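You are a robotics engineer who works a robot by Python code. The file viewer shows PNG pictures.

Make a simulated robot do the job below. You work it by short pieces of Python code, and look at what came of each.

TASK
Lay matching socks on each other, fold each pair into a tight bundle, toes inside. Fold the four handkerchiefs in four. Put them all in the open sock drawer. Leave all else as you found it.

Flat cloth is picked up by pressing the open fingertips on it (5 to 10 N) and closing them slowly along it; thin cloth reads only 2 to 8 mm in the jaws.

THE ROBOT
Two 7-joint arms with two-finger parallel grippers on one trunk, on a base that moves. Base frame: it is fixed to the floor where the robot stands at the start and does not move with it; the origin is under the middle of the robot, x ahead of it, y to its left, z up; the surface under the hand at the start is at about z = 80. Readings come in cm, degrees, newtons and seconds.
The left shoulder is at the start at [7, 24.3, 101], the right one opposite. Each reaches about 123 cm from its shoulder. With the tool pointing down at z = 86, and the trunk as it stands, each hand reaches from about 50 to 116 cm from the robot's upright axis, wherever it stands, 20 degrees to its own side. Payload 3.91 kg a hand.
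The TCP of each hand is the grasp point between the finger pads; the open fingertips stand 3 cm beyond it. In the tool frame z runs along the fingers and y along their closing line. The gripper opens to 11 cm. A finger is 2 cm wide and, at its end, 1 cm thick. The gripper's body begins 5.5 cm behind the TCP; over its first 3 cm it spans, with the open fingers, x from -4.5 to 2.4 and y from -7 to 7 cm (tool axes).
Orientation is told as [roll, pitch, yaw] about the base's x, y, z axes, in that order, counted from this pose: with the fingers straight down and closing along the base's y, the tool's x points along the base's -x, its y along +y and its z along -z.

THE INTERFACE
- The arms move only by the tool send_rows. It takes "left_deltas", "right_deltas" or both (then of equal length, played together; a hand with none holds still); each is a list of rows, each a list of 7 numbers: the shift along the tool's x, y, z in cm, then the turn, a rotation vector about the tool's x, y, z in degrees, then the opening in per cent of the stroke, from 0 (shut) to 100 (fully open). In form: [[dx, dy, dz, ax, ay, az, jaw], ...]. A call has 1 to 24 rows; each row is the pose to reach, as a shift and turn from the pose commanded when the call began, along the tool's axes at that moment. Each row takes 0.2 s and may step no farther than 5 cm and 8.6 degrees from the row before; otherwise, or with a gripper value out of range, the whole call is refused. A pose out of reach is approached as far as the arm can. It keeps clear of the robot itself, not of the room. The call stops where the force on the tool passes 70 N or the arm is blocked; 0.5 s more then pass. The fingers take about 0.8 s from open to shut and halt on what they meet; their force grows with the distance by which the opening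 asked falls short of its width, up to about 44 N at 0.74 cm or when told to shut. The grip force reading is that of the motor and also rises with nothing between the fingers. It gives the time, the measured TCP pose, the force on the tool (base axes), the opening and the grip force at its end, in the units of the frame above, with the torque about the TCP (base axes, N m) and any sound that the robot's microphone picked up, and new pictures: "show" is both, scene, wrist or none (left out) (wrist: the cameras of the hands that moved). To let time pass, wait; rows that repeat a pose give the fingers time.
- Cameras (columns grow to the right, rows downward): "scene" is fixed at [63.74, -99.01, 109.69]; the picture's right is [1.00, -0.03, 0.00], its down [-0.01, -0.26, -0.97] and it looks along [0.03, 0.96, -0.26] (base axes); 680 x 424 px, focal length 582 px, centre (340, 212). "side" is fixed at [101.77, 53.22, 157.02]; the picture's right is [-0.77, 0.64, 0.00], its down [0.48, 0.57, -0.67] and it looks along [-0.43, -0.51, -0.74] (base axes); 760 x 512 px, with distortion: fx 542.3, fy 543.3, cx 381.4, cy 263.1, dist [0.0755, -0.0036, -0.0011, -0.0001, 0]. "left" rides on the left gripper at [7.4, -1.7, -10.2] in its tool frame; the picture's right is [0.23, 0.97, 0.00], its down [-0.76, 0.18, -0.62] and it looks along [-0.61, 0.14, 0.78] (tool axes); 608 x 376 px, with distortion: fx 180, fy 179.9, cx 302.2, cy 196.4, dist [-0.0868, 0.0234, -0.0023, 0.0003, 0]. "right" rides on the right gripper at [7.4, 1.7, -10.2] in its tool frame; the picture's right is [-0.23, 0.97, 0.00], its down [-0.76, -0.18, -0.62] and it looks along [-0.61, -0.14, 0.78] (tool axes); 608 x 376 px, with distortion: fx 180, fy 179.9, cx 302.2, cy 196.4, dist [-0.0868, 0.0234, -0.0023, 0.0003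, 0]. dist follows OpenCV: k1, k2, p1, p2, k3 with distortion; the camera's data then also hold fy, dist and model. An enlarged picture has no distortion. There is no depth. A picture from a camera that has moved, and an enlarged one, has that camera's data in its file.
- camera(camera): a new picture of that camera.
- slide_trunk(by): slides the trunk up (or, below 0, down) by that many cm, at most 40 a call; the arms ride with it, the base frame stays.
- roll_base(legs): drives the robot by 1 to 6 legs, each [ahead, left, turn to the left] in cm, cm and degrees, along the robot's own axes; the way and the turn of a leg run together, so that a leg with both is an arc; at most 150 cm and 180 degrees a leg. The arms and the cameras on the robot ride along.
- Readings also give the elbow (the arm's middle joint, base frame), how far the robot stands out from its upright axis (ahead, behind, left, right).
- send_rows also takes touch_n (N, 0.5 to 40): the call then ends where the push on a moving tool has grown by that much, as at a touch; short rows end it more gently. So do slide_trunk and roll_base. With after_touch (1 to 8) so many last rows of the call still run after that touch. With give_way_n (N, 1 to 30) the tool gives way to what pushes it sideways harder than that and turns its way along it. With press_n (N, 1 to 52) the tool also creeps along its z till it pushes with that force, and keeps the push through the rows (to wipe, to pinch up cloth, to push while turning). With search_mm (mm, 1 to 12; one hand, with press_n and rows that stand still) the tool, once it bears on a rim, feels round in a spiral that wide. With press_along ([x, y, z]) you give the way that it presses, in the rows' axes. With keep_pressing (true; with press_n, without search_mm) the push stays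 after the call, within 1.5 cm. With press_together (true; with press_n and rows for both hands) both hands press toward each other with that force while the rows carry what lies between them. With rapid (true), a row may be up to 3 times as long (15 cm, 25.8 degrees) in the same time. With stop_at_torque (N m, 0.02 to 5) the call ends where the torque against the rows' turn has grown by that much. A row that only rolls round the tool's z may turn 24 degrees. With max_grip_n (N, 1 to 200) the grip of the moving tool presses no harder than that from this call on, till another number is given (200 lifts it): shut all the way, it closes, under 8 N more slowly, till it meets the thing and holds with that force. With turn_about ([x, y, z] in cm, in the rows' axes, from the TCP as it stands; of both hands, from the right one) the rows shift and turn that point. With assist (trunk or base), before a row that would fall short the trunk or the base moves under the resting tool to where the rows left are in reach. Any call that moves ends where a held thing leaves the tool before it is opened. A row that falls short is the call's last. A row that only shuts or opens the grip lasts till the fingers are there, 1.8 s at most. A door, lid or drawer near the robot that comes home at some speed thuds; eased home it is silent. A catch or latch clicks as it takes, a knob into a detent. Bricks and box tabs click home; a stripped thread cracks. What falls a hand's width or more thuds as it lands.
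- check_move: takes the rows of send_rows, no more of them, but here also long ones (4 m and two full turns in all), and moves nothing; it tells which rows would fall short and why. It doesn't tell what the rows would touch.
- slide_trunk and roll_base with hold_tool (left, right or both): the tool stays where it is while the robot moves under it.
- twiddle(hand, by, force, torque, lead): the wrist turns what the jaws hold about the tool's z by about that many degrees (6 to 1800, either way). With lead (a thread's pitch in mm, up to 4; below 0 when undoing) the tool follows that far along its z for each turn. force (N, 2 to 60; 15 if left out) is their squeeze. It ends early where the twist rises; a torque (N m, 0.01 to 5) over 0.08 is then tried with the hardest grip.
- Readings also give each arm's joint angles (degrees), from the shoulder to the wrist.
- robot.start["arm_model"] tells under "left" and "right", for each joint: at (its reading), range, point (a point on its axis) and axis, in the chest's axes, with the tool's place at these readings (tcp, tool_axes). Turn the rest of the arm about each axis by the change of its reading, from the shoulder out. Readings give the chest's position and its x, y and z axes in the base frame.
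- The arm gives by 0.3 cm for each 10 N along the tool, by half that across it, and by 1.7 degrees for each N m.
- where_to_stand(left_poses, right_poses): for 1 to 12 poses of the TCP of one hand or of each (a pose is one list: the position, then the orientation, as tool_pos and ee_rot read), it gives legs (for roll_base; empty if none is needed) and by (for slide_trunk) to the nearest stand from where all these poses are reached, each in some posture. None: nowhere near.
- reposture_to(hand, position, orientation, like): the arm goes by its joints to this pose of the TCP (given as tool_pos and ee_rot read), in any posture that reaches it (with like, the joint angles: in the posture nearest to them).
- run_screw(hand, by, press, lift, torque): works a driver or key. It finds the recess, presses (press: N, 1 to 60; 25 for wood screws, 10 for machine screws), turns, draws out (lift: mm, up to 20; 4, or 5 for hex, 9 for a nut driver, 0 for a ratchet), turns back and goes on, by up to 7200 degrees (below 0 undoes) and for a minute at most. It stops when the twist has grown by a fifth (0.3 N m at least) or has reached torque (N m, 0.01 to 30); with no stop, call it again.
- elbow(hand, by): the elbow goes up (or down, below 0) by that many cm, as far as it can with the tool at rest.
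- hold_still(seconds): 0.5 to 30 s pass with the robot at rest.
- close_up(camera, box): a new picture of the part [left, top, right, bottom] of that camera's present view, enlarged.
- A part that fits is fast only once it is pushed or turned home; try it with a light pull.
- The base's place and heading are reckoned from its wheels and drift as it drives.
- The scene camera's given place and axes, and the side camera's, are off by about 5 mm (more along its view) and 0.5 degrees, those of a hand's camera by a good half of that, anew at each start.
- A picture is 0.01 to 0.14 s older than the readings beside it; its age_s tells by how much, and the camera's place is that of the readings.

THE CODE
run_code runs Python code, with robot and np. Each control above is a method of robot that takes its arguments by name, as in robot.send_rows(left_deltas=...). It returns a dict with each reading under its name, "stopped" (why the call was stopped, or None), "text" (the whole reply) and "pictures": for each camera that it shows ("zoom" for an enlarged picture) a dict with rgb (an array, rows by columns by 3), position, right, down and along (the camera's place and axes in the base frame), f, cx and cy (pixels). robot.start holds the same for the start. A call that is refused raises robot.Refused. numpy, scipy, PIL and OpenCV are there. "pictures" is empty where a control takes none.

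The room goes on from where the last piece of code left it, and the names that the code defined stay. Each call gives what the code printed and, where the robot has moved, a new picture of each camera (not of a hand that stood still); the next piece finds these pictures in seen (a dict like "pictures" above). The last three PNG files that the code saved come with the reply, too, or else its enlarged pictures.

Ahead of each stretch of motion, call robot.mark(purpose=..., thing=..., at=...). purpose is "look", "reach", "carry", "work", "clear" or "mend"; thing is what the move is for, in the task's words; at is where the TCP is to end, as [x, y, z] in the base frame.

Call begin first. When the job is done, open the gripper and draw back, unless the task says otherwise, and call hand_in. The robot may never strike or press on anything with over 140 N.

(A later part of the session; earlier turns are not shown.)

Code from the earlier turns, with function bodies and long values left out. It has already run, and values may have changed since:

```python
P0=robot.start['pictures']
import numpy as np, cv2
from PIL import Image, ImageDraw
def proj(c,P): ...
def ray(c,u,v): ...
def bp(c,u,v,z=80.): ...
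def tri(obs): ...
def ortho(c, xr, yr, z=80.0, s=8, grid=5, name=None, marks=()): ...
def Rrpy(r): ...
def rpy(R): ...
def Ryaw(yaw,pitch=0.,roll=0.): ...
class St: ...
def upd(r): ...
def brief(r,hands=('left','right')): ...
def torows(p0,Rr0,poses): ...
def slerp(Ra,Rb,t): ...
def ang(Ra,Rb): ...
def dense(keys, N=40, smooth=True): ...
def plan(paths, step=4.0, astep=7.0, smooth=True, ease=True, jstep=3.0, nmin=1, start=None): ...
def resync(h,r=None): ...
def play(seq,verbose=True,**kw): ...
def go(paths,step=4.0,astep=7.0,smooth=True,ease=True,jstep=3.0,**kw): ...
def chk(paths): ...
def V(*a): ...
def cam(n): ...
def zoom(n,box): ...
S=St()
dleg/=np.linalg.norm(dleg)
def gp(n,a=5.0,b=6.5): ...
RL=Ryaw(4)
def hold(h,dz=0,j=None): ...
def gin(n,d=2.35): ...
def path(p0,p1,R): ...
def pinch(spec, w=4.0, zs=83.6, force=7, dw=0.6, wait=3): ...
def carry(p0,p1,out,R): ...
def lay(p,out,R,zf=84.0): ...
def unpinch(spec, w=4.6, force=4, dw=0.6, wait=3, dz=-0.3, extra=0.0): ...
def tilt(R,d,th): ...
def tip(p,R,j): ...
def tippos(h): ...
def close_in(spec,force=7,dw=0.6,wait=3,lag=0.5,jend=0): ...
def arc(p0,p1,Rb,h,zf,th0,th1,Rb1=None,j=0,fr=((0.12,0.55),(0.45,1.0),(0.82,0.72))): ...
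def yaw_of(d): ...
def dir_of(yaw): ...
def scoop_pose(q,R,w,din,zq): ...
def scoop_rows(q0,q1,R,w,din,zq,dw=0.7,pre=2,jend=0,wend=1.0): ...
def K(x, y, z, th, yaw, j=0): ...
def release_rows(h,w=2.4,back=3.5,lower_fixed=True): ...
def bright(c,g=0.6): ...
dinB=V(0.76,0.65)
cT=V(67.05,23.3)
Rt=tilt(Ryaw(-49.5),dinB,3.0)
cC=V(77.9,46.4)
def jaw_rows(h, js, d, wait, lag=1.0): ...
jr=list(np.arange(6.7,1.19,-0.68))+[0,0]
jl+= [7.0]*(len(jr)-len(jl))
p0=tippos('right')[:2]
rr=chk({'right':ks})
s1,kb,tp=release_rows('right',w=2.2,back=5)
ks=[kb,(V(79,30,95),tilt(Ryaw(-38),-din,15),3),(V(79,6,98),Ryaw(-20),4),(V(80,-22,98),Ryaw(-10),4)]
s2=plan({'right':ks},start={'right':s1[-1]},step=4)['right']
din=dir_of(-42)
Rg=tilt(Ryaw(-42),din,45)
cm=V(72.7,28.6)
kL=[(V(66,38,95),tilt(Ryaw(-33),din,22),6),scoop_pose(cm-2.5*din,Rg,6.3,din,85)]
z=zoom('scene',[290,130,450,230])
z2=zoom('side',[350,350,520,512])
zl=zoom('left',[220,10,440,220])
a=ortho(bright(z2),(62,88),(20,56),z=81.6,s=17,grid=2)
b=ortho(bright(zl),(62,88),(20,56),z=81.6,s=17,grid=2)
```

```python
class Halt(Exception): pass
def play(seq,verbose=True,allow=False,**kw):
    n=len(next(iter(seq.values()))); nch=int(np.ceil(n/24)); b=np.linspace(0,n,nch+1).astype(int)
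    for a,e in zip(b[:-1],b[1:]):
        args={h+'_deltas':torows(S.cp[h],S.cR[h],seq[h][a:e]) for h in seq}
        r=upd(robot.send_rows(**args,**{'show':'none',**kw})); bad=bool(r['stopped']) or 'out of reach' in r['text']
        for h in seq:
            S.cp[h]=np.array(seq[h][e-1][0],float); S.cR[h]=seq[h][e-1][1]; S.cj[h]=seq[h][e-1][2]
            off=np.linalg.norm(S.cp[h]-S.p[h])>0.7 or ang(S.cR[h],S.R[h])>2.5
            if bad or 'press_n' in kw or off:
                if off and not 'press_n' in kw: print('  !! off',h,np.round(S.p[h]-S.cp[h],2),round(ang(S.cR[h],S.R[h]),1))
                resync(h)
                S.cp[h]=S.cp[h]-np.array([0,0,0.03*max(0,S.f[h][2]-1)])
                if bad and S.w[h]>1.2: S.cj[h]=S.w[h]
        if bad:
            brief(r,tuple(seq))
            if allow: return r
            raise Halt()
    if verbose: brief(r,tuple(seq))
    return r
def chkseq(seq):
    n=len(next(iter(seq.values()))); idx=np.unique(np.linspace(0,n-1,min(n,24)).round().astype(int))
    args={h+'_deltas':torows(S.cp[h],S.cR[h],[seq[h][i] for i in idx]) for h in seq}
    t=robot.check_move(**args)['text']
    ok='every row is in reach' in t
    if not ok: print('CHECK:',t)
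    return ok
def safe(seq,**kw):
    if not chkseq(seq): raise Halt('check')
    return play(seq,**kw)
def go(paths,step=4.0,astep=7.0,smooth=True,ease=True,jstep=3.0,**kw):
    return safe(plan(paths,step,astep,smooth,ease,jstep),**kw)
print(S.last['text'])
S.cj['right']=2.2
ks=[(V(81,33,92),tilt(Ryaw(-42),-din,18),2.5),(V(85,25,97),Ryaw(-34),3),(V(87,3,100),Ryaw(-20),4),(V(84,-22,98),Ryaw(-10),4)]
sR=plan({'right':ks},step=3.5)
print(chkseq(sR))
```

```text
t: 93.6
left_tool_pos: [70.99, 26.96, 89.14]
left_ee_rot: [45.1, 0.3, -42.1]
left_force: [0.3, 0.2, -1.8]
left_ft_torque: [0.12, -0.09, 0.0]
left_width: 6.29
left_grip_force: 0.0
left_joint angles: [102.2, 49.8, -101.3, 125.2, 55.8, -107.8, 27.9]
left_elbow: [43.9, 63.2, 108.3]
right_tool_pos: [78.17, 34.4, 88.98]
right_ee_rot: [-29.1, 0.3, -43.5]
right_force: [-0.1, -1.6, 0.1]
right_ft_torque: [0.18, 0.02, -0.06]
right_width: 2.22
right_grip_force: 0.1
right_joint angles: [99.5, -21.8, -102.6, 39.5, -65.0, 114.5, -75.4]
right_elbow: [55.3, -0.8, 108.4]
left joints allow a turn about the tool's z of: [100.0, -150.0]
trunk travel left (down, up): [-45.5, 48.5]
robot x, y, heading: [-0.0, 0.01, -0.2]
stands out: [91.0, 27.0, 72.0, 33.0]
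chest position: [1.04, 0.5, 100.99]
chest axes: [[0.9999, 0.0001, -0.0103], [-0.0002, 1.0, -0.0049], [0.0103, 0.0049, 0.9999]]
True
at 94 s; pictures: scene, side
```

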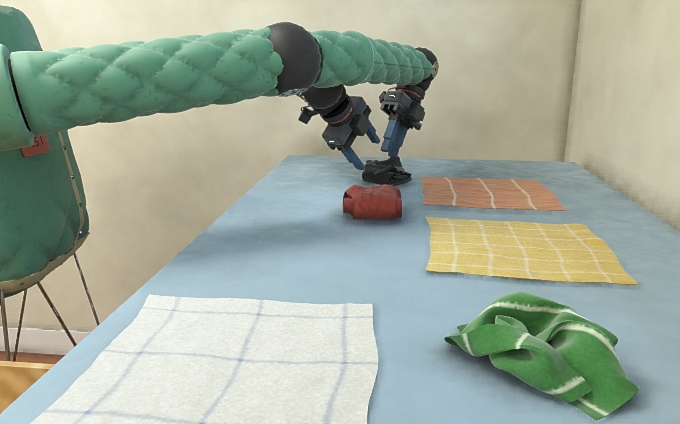

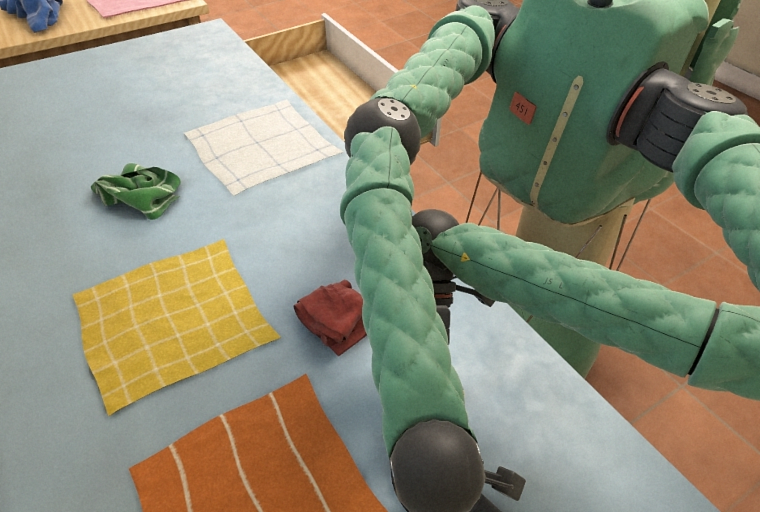

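```python
din=dir_of(-44); Rg=tilt(Ryaw(-44),din,45); cm=V(73.3,29.1)
robot.mark(purpose='reach',thing='black socks: folded end',at=[72.7,28.5,85.2])
sL=plan({'left':[scoop_pose(cm-2.2*din,Rg,6.3,din,82.5),scoop_pose(cm-0.9*din,Rg,6.3,din,81.0)]},step=1.0)['left']
n=len(sR['right']); sL=sL+[sL[-1]]*(n-len(sL))
r=safe({'right':sR['right'],'left':sL})
z=zoom('scene',[290,130,450,230])
```

```text
t=98.5 stop=None
  R p=[83.8, -22.01, 98.17] rot=[-0.4, -0.1, -10.3] F=[0.1, 0.2, -0.6] w=3.83 g=0.1
  L p=[72.69, 28.55, 85.14] rot=[45.5, 0.3, -44.1] F=[0.1, 0.0, -2.1] w=6.29 g=0.1
  left joints allow a turn about the tool's z of: [210.0, -160.0] | right joints allow a turn about the tool's z of: [300.0, -50.0]
at 99 s; pictures: scene, right, left, side, 119_zoom.png
```

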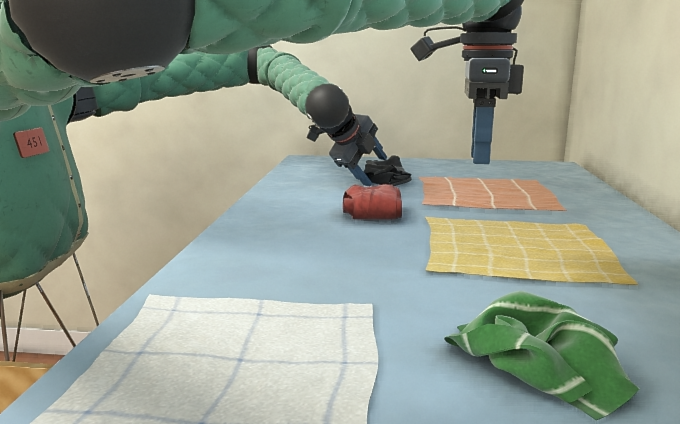

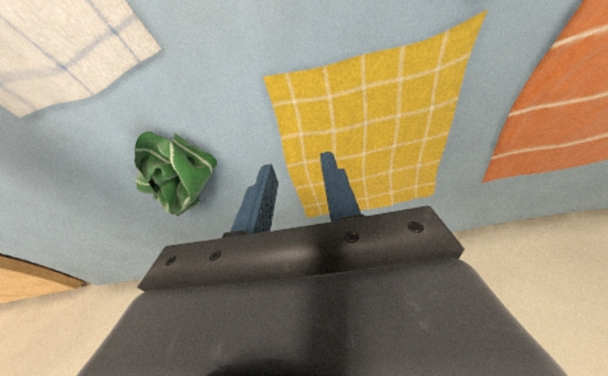

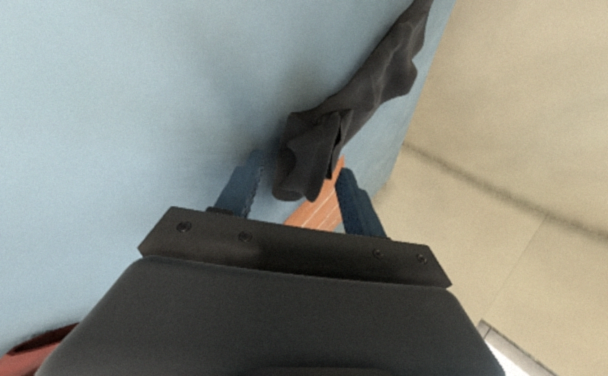

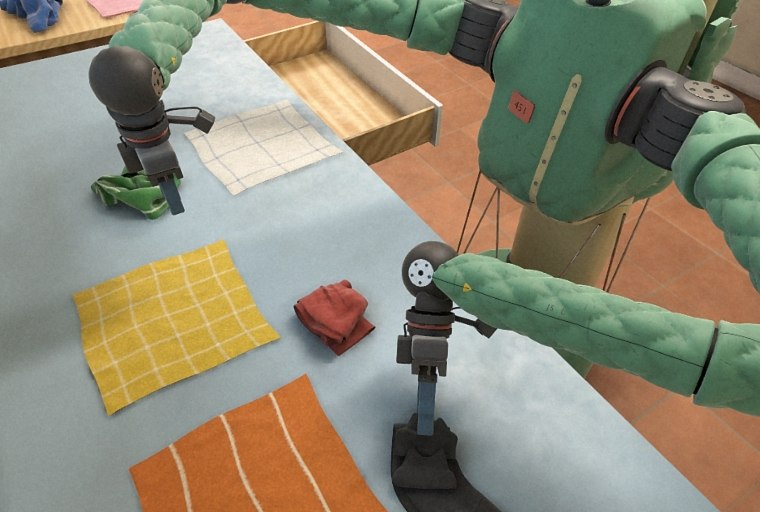

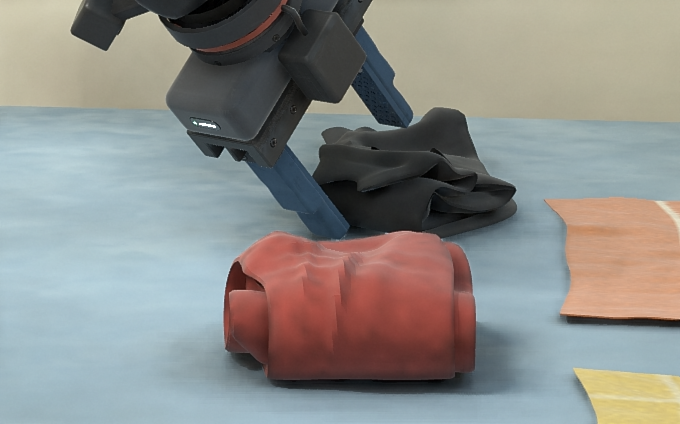

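```python
Pgreen_r=zoom('right',[110,105,250,230])
Pyel_r=seen['right']
r=play({'left':scoop_rows(cm-0.9*din,cm+2.2*din,Rg,6.3,din,81.05,pre=1)})
z=zoom('scene',[290,130,450,230])
print(tippos('left'))
if r['left_width']>0.45:
    robot.mark(purpose='work',thing='black socks: second fold',at=[77.3,44.6,85.9])
    ks=[K(75.5,31.6,84.4,-32,-42),K(76.7,33.9,87.4,-10,-33),K(77.6,37.0,88.4,12,-20),K(77.6,40.3,87.2,32,-6),K(77.3,42.5,83.9,43,2)]
    r=go({'left':ks},step=2.0,astep=6.5)
    print(r['left_elbow'])
    z=zoom('scene',[310,120,450,210])
    zl=zoom('left',[200,60,480,240])
```

```text
t=100.8 stop=None
  L p=[73.6, 29.46, 83.38] rot=[45.3, 0.5, -44.0] F=[0.4, 1.2, 1.6] w=0.73 g=19.8
  left joints allow a turn about the tool's z of: [210.0, -160.0]
[75.06804206 31.00671091 81.26989624]
t=104.7 stop=None
  L p=[77.22, 44.7, 85.94] rot=[-42.6, 0.1, 1.7] F=[-1.4, -1.0, -0.7] w=0.64 g=16.3
  left joints allow a turn about the tool's z of: [190.0, -160.0]
[28.7, 73.9, 99.6]
at 105 s; pictures: scene, left, side, 123_zoom.png, 126_zoom.png, 127_zoom.png
```

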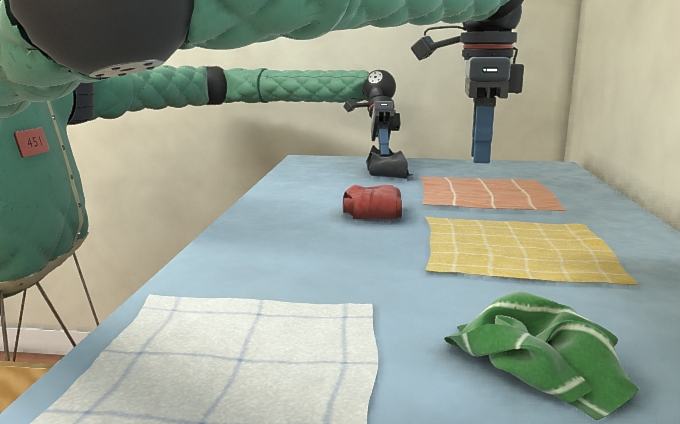

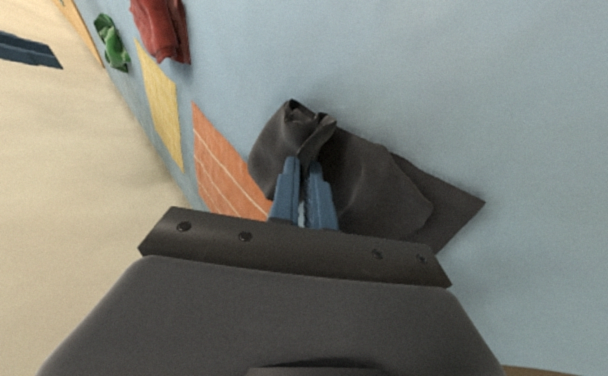

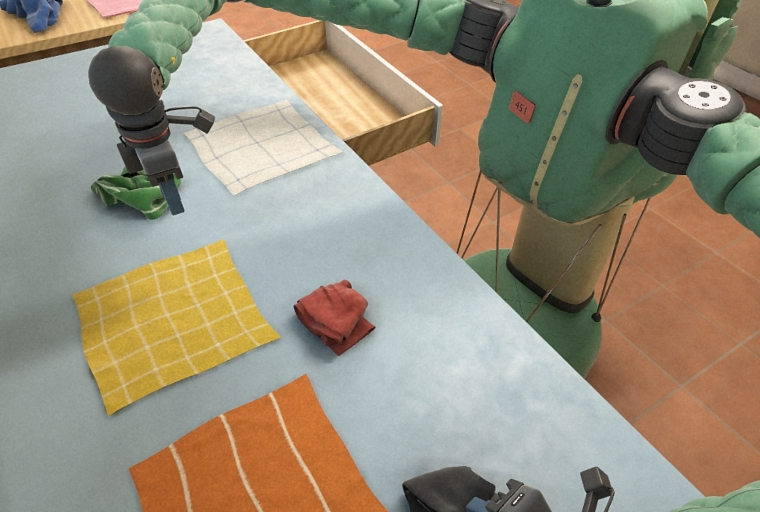

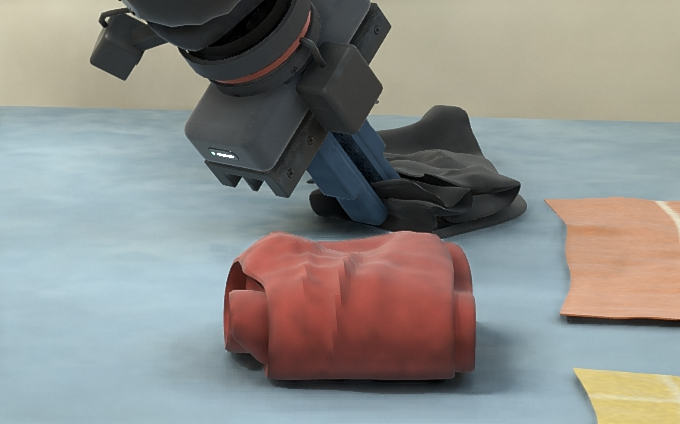

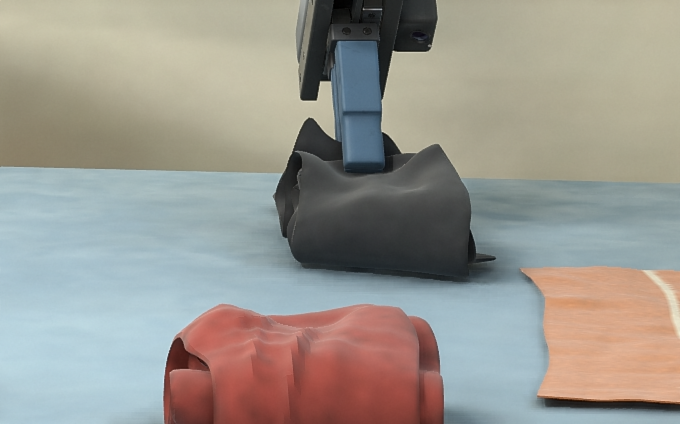

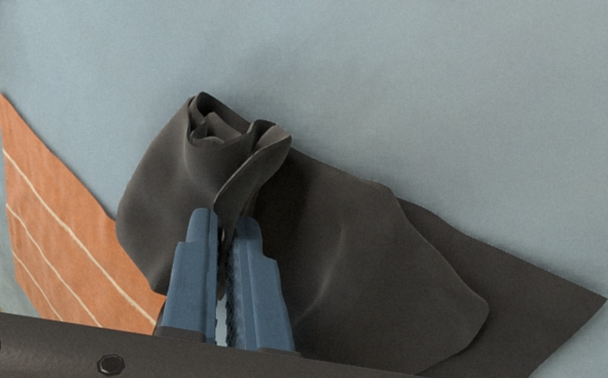

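```python
robot.mark(purpose='clear',thing='black socks',at=[77,36,91.5])
s1,kb,tp=release_rows('left',w=2.6,back=4)
ks=[kb,K(77.4,42,89.8,15,-5,3.5),K(77.3,36.5,89.5,-35,-16,6.5)]
s2=plan({'left':ks},start={'left':s1[-1]},step=2.5)['left']
r=safe({'left':s1+s2})
z=zoom('scene',[310,120,450,210])
z2=zoom('side',[370,400,540,512])
zl=zoom('left',[220,10,440,220])
a=ortho(bright(z2),(66,88),(28,60),z=81.6,s=18,grid=2)
b=ortho(bright(zl),(66,88),(28,60),z=81.6,s=18,grid=2)
Image.fromarray(np.hstack([a,b])).save('a.png'); Image.fromarray(z['rgb']).save('b.png'); Image.fromarray(bright(zl)['rgb']).save('c.png')
```

```text
t=109.1 stop=None
  L p=[76.76, 34.82, 91.77] rot=[35.4, 0.0, -16.1] F=[0.6, -0.1, -0.9] w=6.34 g=0.1
  left joints allow a turn about the tool's z of: [210.0, -130.0]
at 109 s; pictures: scene, left, side, a.png, b.png, c.png
```

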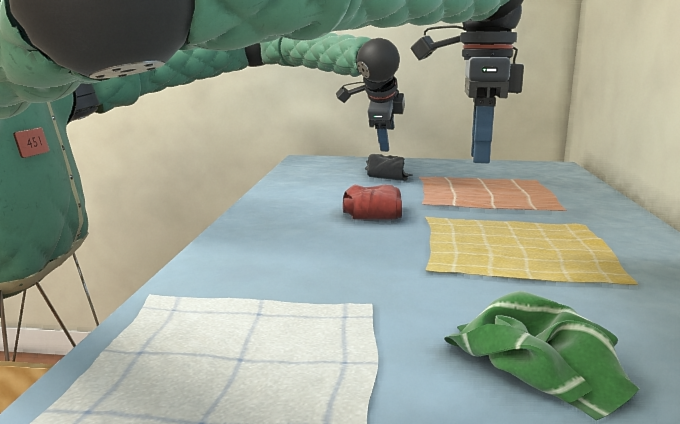

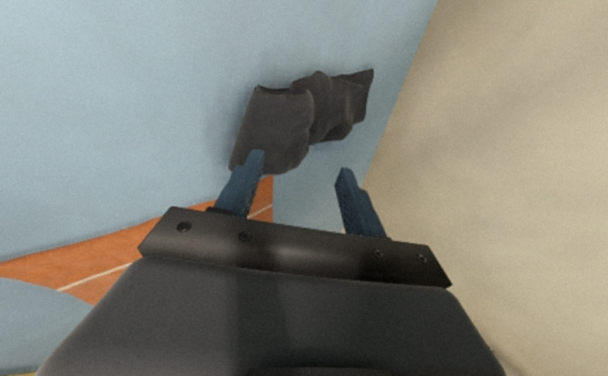

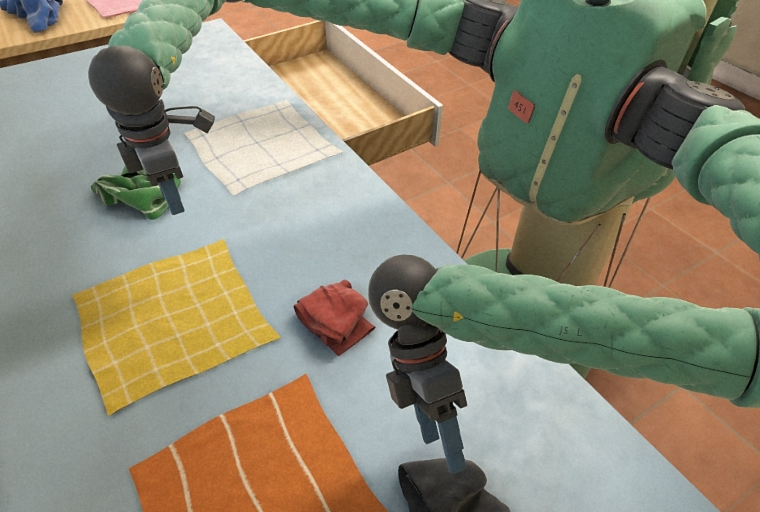

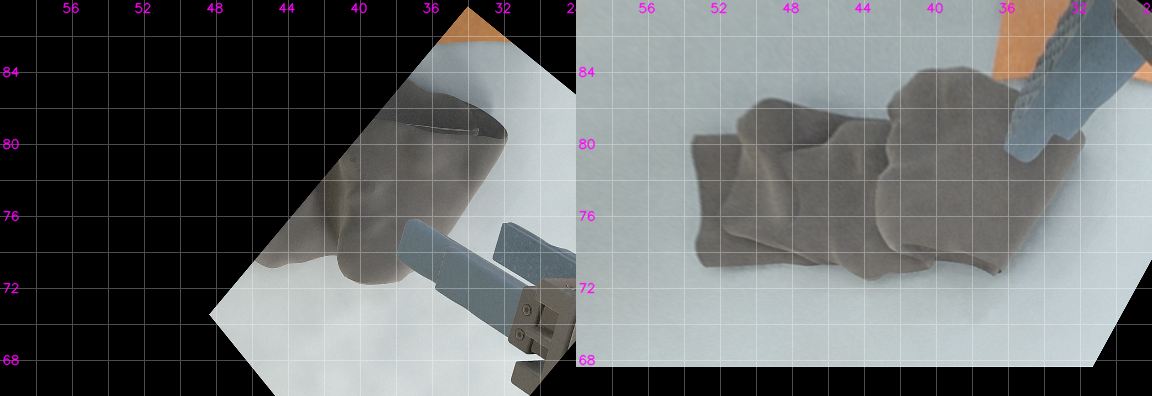

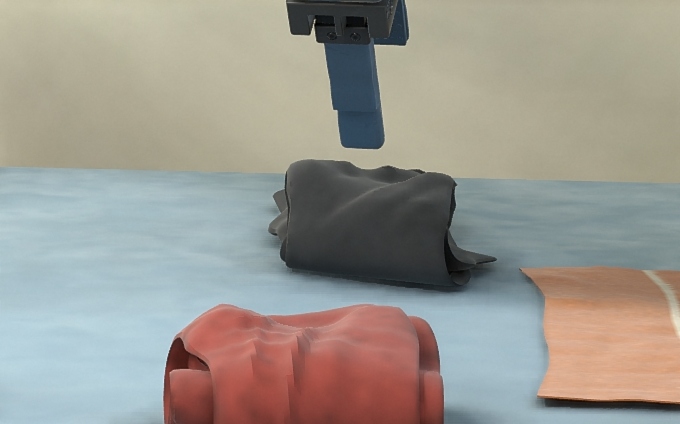

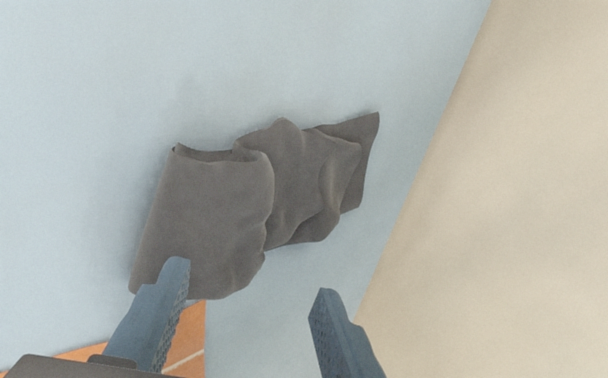

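```python
z3=zoom('side',[385,445,485,512]); Image.fromarray(bright(z3,0.5)['rgb']).save('a.png')
z4=zoom('scene',[355,140,425,190]); Image.fromarray(bright(z4,0.5)['rgb']).save('b.png')
z5=zoom('right',[500,0,608,120]); 
```

```text
at 109 s; pictures: a.png, b.png
```

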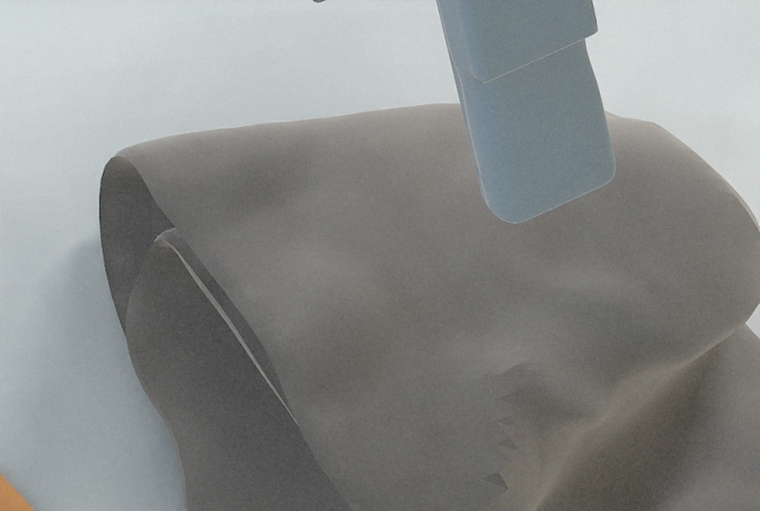

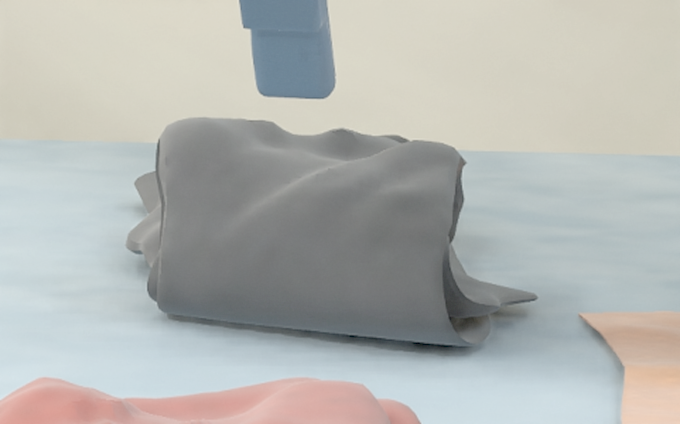

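```python
din=dir_of(-25); cm=V(76.6,33.9); Rg=tilt(Ryaw(-25),din,45)
robot.mark(purpose='reach',thing='black socks: heel crease',at=[76.6,34,83.4])
s1=plan({'left':[scoop_pose(cm-2.0*din,Rg,6.5,din,83.5),scoop_pose(cm-0.8*din,Rg,6.5,din,81.05)]},step=2.4)['left']
r=safe({'left':s1+scoop_rows(cm-0.8*din,cm+2.0*din,Rg,6.5,din,81.05,pre=1)})
print(tippos('left'))
z=zoom('scene',[310,120,450,210])
if r['left_width']>0.45:
    robot.mark(purpose='work',thing='black socks: roll onto the cuffs',at=[76.3,54,86])
    x0,y0=tippos('left')[:2]
    ks=[K(x0+0.2,y0+1.2,85,-32,-22),K(x0+0.2,y0+4.4,88.0,-12,-12),K(x0,y0+8.6,88.9,8,0),K(x0-0.3,y0+12.8,87.5,24,10),K(x0-0.5,y0+16.0,83.9,36,16)]
    r=go({'left':ks},step=2.0,astep=6.5)
    print(r['left_elbow'],r['stands out'])
    z=zoom('scene',[310,110,450,200])
    zl=zoom('left',[200,60,480,240])
```

```text
t=112.9 stop=None
  L p=[76.68, 34.16, 83.55] rot=[45.6, 0.0, -25.0] F=[0.9, 1.9, 5.2] w=0.77 g=40.6
  left joints allow a turn about the tool's z of: [210.0, -140.0]
[77.58584761 36.10259646 81.45100998]
t=116.5 stop=None
  L p=[76.65, 53.92, 86.22] rot=[-35.8, 0.2, 15.7] F=[-1.8, -1.2, -0.2] w=0.68 g=37.3
  left joints allow a turn about the tool's z of: [200.0, -150.0]
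[24.0, 75.7, 102.1] [90.0, 27.0, 84.0, 66.0]
at 117 s; pictures: scene, left, side, 140_zoom.png, 143_zoom.png, 144_zoom.png
```

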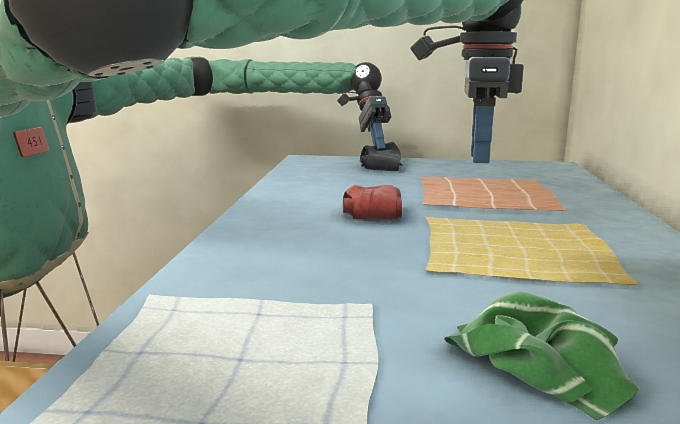

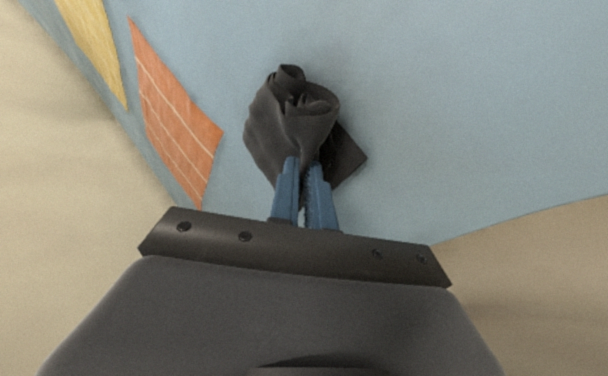

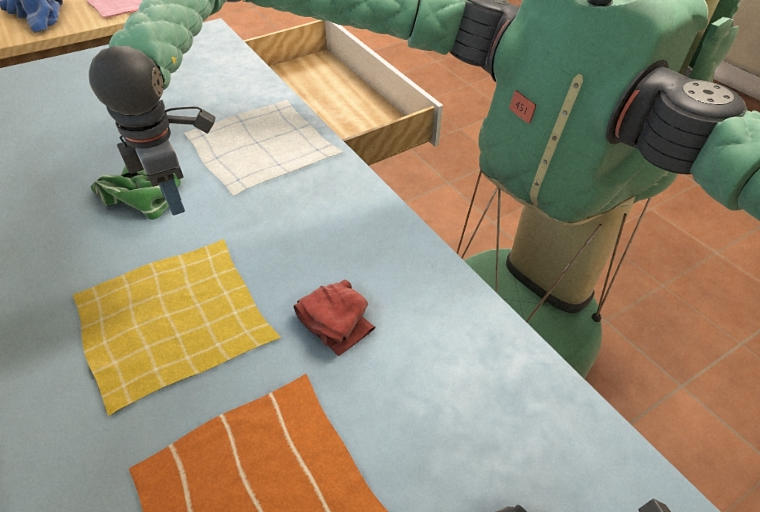

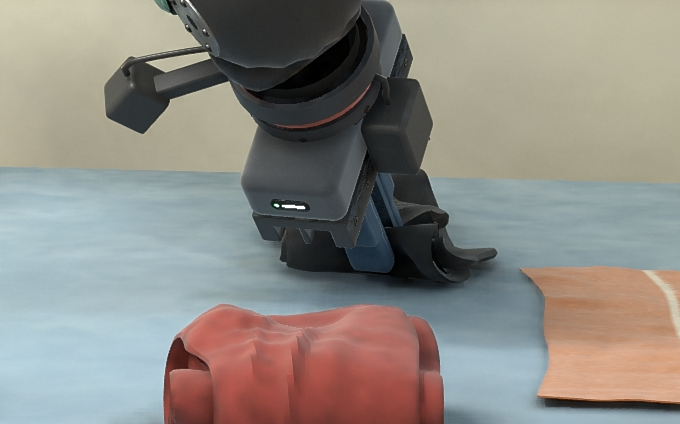

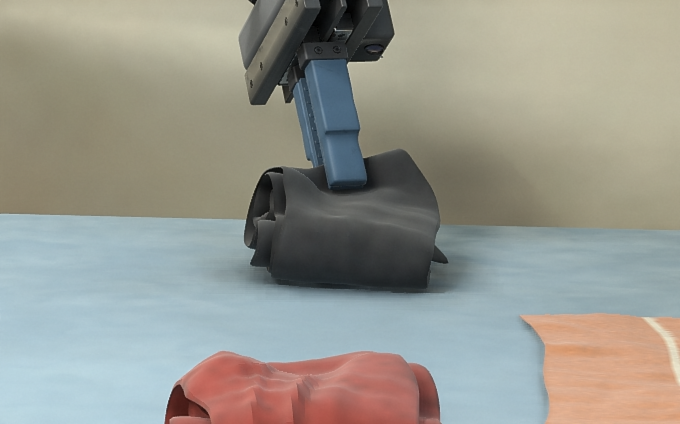

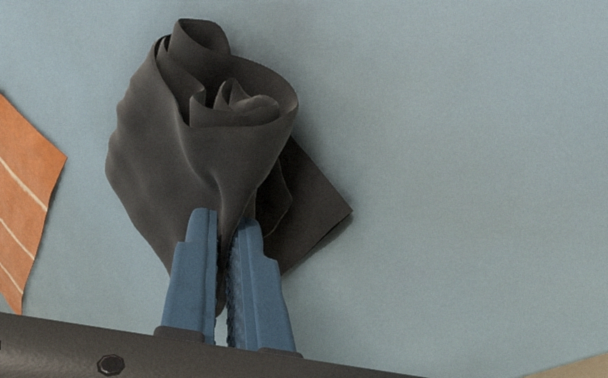

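```python
robot.mark(purpose='clear',thing='black sock bundle',at=[77,54,93])
s1,kb,tp=release_rows('left',w=2.6,back=3.5)
s2=plan({'left':[kb,K(77.5,52.5,91,18,5,3.2)]},start={'left':s1[-1]},step=2.5)['left']
r=safe({'left':s1+s2})
ZB=zoom('left',[180,20,440,230]); z=zoom('scene',[310,110,450,200])
RO=Ryaw(-97)
robot.mark(purpose='reach',thing='orange handkerchief',at=[98.5,31.7,83.2])
s=plan({'left':[(V(88,42,97),Ryaw(-50),3.6),(V(98.5,31.7,92),RO,3.6)],'right':[(V(91,-4,97),Ryaw(-60),3.6),(V(96.1,12.2,92),RO,3.6)]},step=4,astep=8)
r=safe(s)
```

```text
t=118.9 stop=None
  L p=[77.47, 53.49, 93.82] rot=[-17.7, 0.2, 5.1] F=[-0.7, -0.6, -0.3] w=3.1 g=0.1
  left joints allow a turn about the tool's z of: [200.0, -140.0]
t=123.3 stop=None
  L p=[98.51, 31.76, 91.75] rot=[-0.1, 0.1, -97.3] F=[0.0, -0.3, 0.2] w=3.72 g=0.0
  R p=[95.97, 12.21, 92.16] rot=[0.1, -0.3, -96.9] F=[0.1, 0.0, -0.1] w=3.52 g=0.0
  left joints allow a turn about the tool's z of: [100.0, -240.0] | right joints allow a turn about the tool's z of: [210.0, -130.0]
at 123 s; pictures: scene, right, left, side, 148_zoom.png, 149_zoom.png
```

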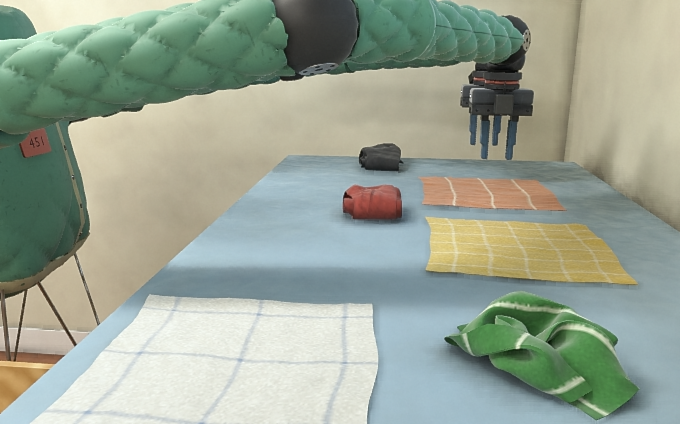

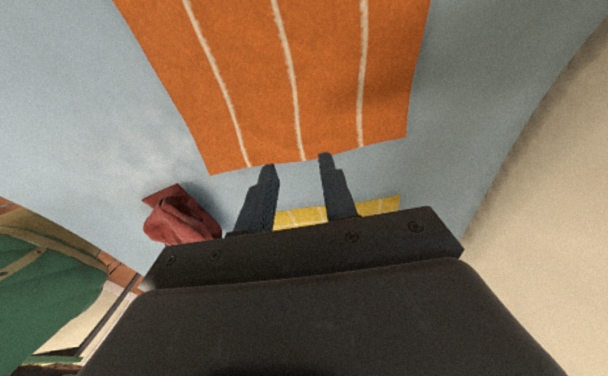

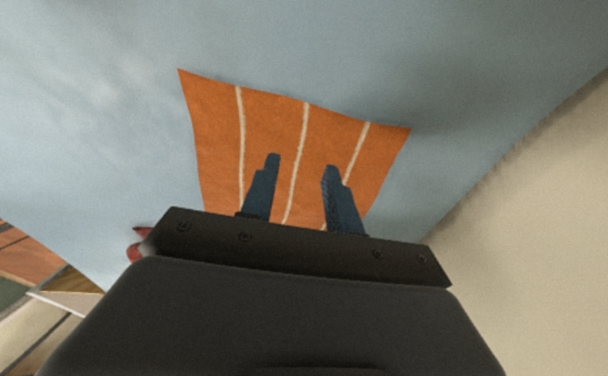

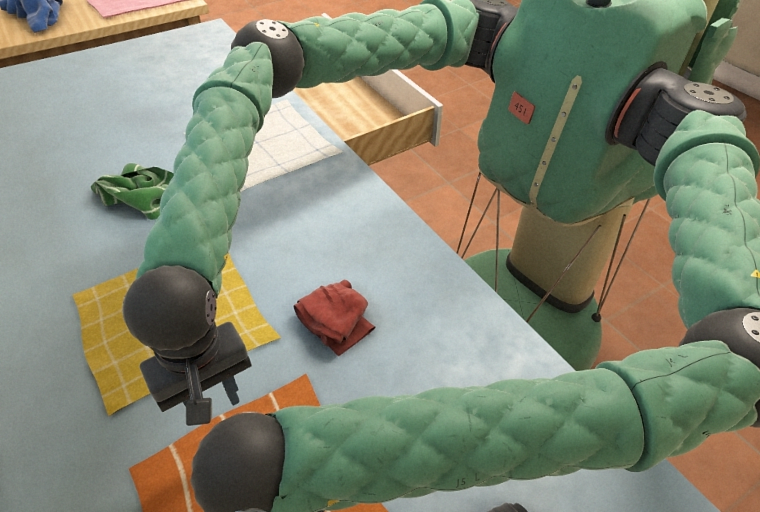

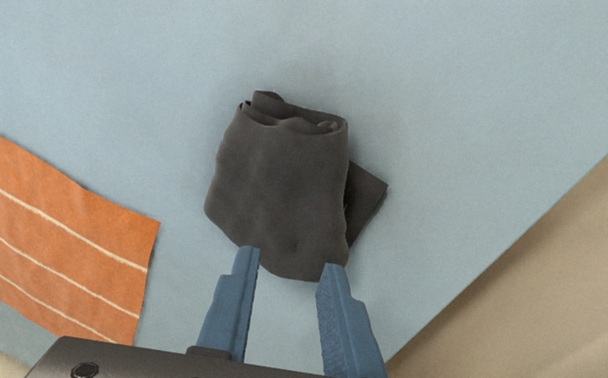

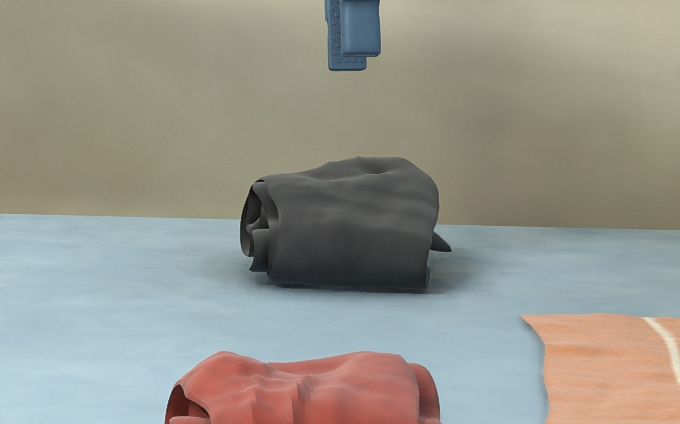

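```python
a=ortho(seen['left'],(78,117),(3,41),z=80.2,s=16,grid=2)
b=ortho(seen['right'],(78,117),(3,41),z=80.2,s=16,grid=2)
Image.fromarray(np.hstack([a,b])).save('a.png')
cl,cr=seen['left'],seen['right']
for c,uvs in ((cl,[(177.5,68),(412,128.5)]),(cr,[(209.5,175),(406.5,137)])):
    for uv in uvs: print(np.round(bp(c,*uv,80.2),2))
for uv in [(306.5,374),(129.5,467.5)]: print('side',np.round(bp(P0['side'],*uv,80.2),2))
```

```text
[85.1  37.51 80.2 ]
[111.78  33.96  80.2 ]
[81.15 11.15 80.2 ]
[108.49   7.22  80.2 ]
side [81.92 10.87 80.2 ]
side [109.     7.07  80.2 ]
at 123 s; pictures: a.png
```

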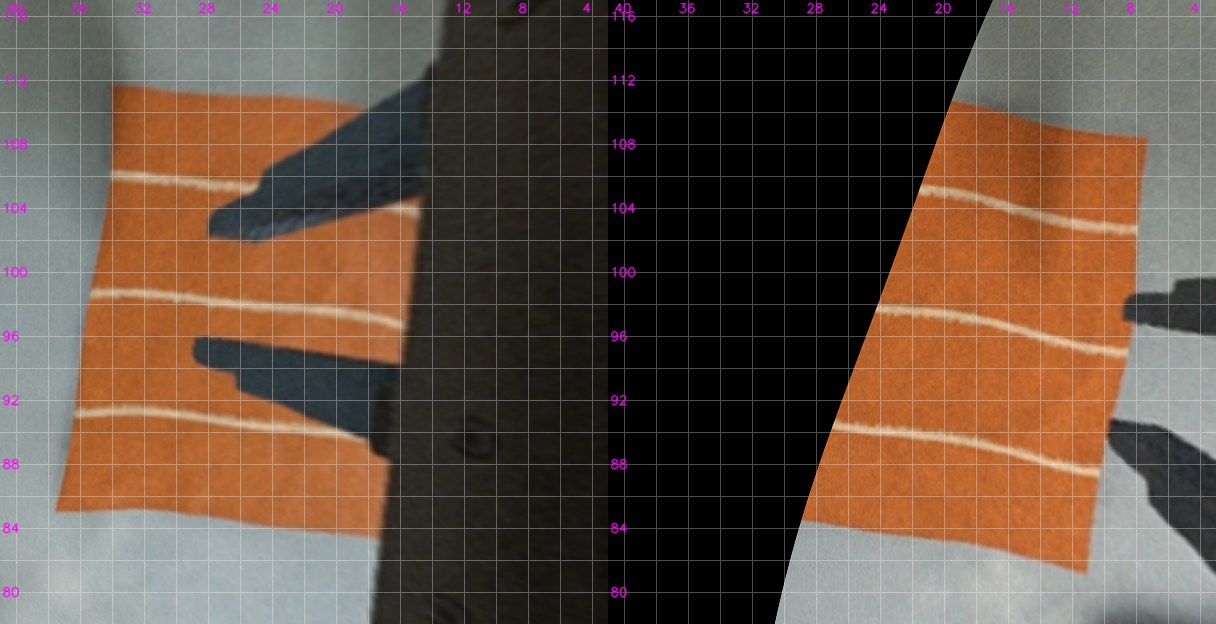

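```python
ims=[]
for h in ('left','right'):
    z=zoom(h,[250,135,360,203]); im=z['rgb'].copy(); im=(255*(im/255.)**0.6).astype(np.uint8)
    w=S.w[h]
    for sy in (-1,1):
        for x in (-1,1):
            for yy in (w/2,w/2+1):
                P=S.p[h]+S.R[h]@V(x,sy*yy,3); u,v=proj(z,P)
                cv2.circle(im,(int(round(u)),int(round(v))),3,(255,0,0),-1)
    ims.append(im)
Image.fromarray(np.hstack(ims)).save('a.png'); print(z['f'])
```

```text
979.7
at 123 s; pictures: a.png
```

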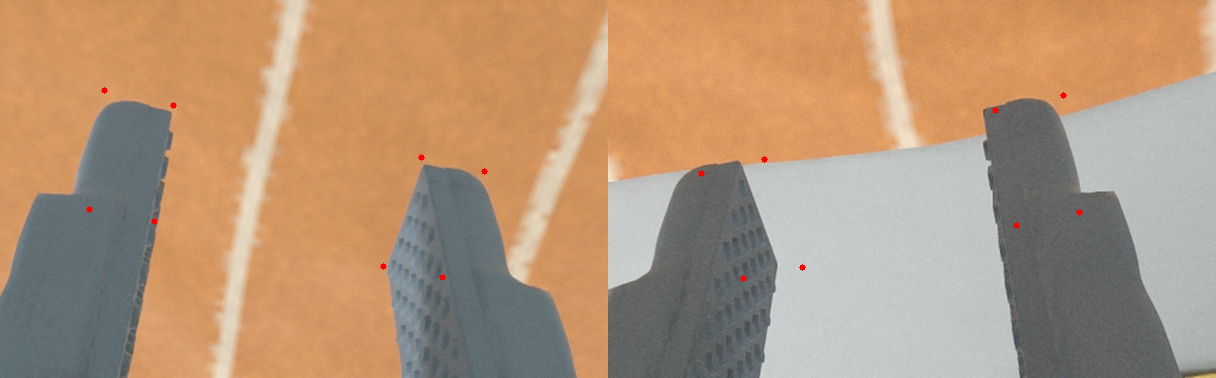

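```python
def fixr(c):
    c=dict(c); c['position']=np.asarray(c['position'])+0.3*np.asarray(c['right']); return c
def pinch_sym(spec,w,zs=83.45,force=7,dw=0.5,wait=4,step=2.2):
    s1=plan({h:[tip(V(*c,zs-3+1.5),R,w),tip(V(*c,zs-3),R,w)] for h,(c,R) in spec.items()},step=step)
    safe(s1,verbose=False)
    js=list(np.arange(w-dw,1.19,-dw))+[0,0]
    return play({h:jaw_rows(h,js,V(0,0),wait) for h in spec},press_n=force)
RO=Ryaw(-97.5)
oL=V(98.3,32.3); oR=V(95.65,12.5)
r=pinch_sym({'left':(oL,RO),'right':(oR,RO)},3.6)
z=zoom('scene',[410,140,590,250])
```

```text
t=127.5 stop=None
  L p=[98.34, 32.31, 83.11] rot=[-0.1, 0.2, -97.6] F=[0.4, -0.1, 7.2] w=0.18 g=44.1
  R p=[95.54, 12.49, 83.11] rot=[0.0, -0.1, -97.6] F=[1.7, 0.1, 6.5] w=0.18 g=44.5
  left joints allow a turn about the tool's z of: [100.0, -240.0] | right joints allow a turn about the tool's z of: [210.0, -140.0]
at 128 s; pictures: scene, right, left, side, 158_zoom.png
```

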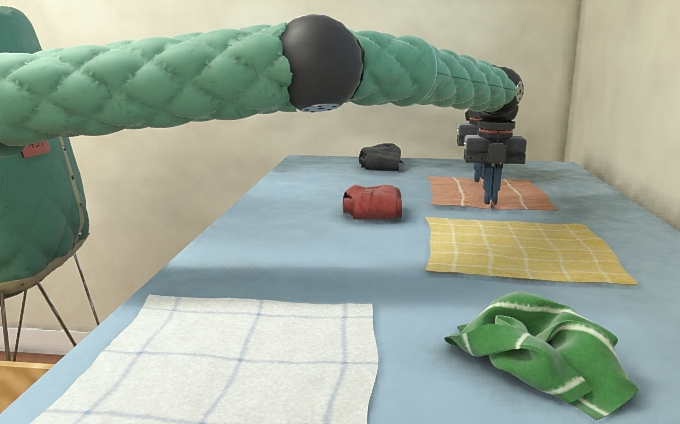

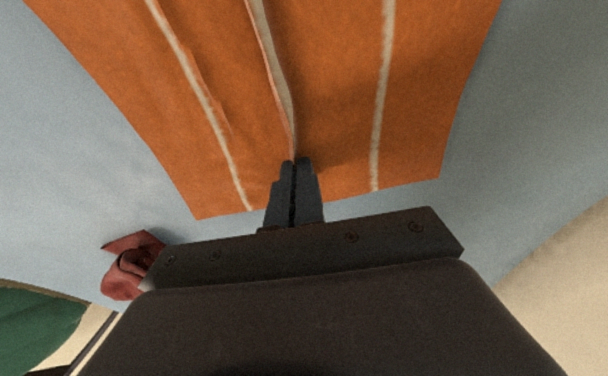

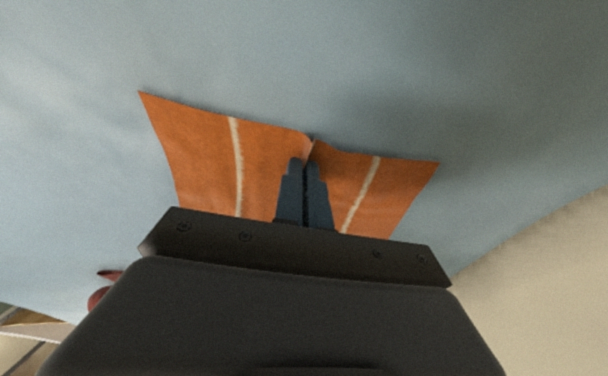

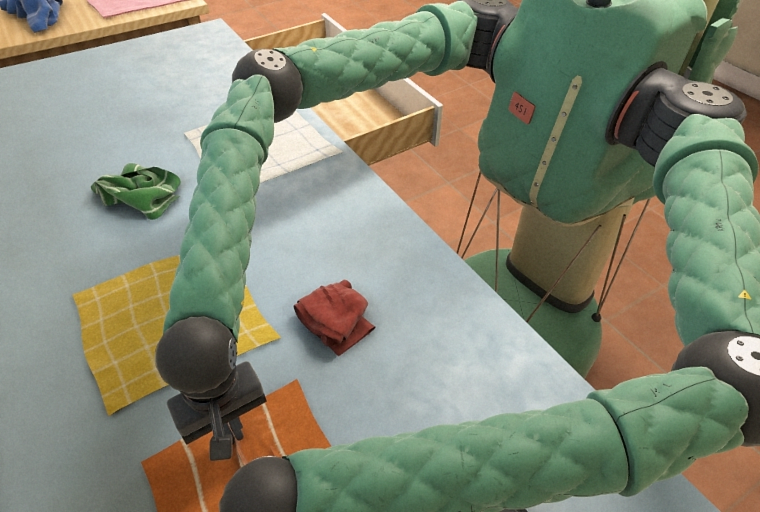

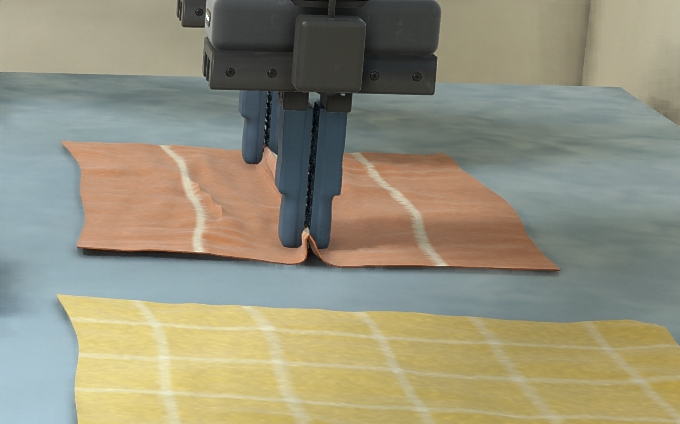

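```python
ux=V(np.cos(np.radians(-7.5)),np.sin(np.radians(-7.5))); uy=V(-ux[1],ux[0])
def two(c,z,half,R,j=0,u=None):
    u=uy if u is None else u
    return tip(V(*(c+half*u),z),R,j),tip(V(*(c-half*u),z),R,j)
def twopath(keys):
    return {'left':[k[0] for k in keys],'right':[k[1] for k in keys]}
c0=(oL+oR)/2; half=np.linalg.norm(oL-oR)/2
cF=V(63.5,28.0)
robot.mark(purpose='work',thing='orange handkerchief: fold in half',at=[*np.round(cF+half*uy,1),84])
ks=[two(c0,86,half,RO),two(c0-0.5*ux,92.5,half,RO),two(c0+0.4*(cF+17*ux-c0),95,half,RO),two(cF+17*ux,94.0,half,RO)]
r=go(twopath(ks),step=2.8)
z=zoom('scene',[330,90,510,220])
z2=zoom('side',[250,330,560,512])
```

```text
t=130.4 stop=None
  L p=[81.57, 35.67, 96.97] rot=[-0.2, 0.1, -97.7] F=[0.2, -0.8, 0.0] w=0.18 g=43.7
  R p=[79.01, 15.86, 96.81] rot=[-0.1, -0.2, -97.6] F=[0.0, 0.3, -0.2] w=0.18 g=43.5
  left joints allow a turn about the tool's z of: [110.0, -230.0] | right joints allow a turn about the tool's z of: [210.0, -160.0]
at 131 s; pictures: scene, right, left, side, 162_zoom.png, 163_zoom.png
```

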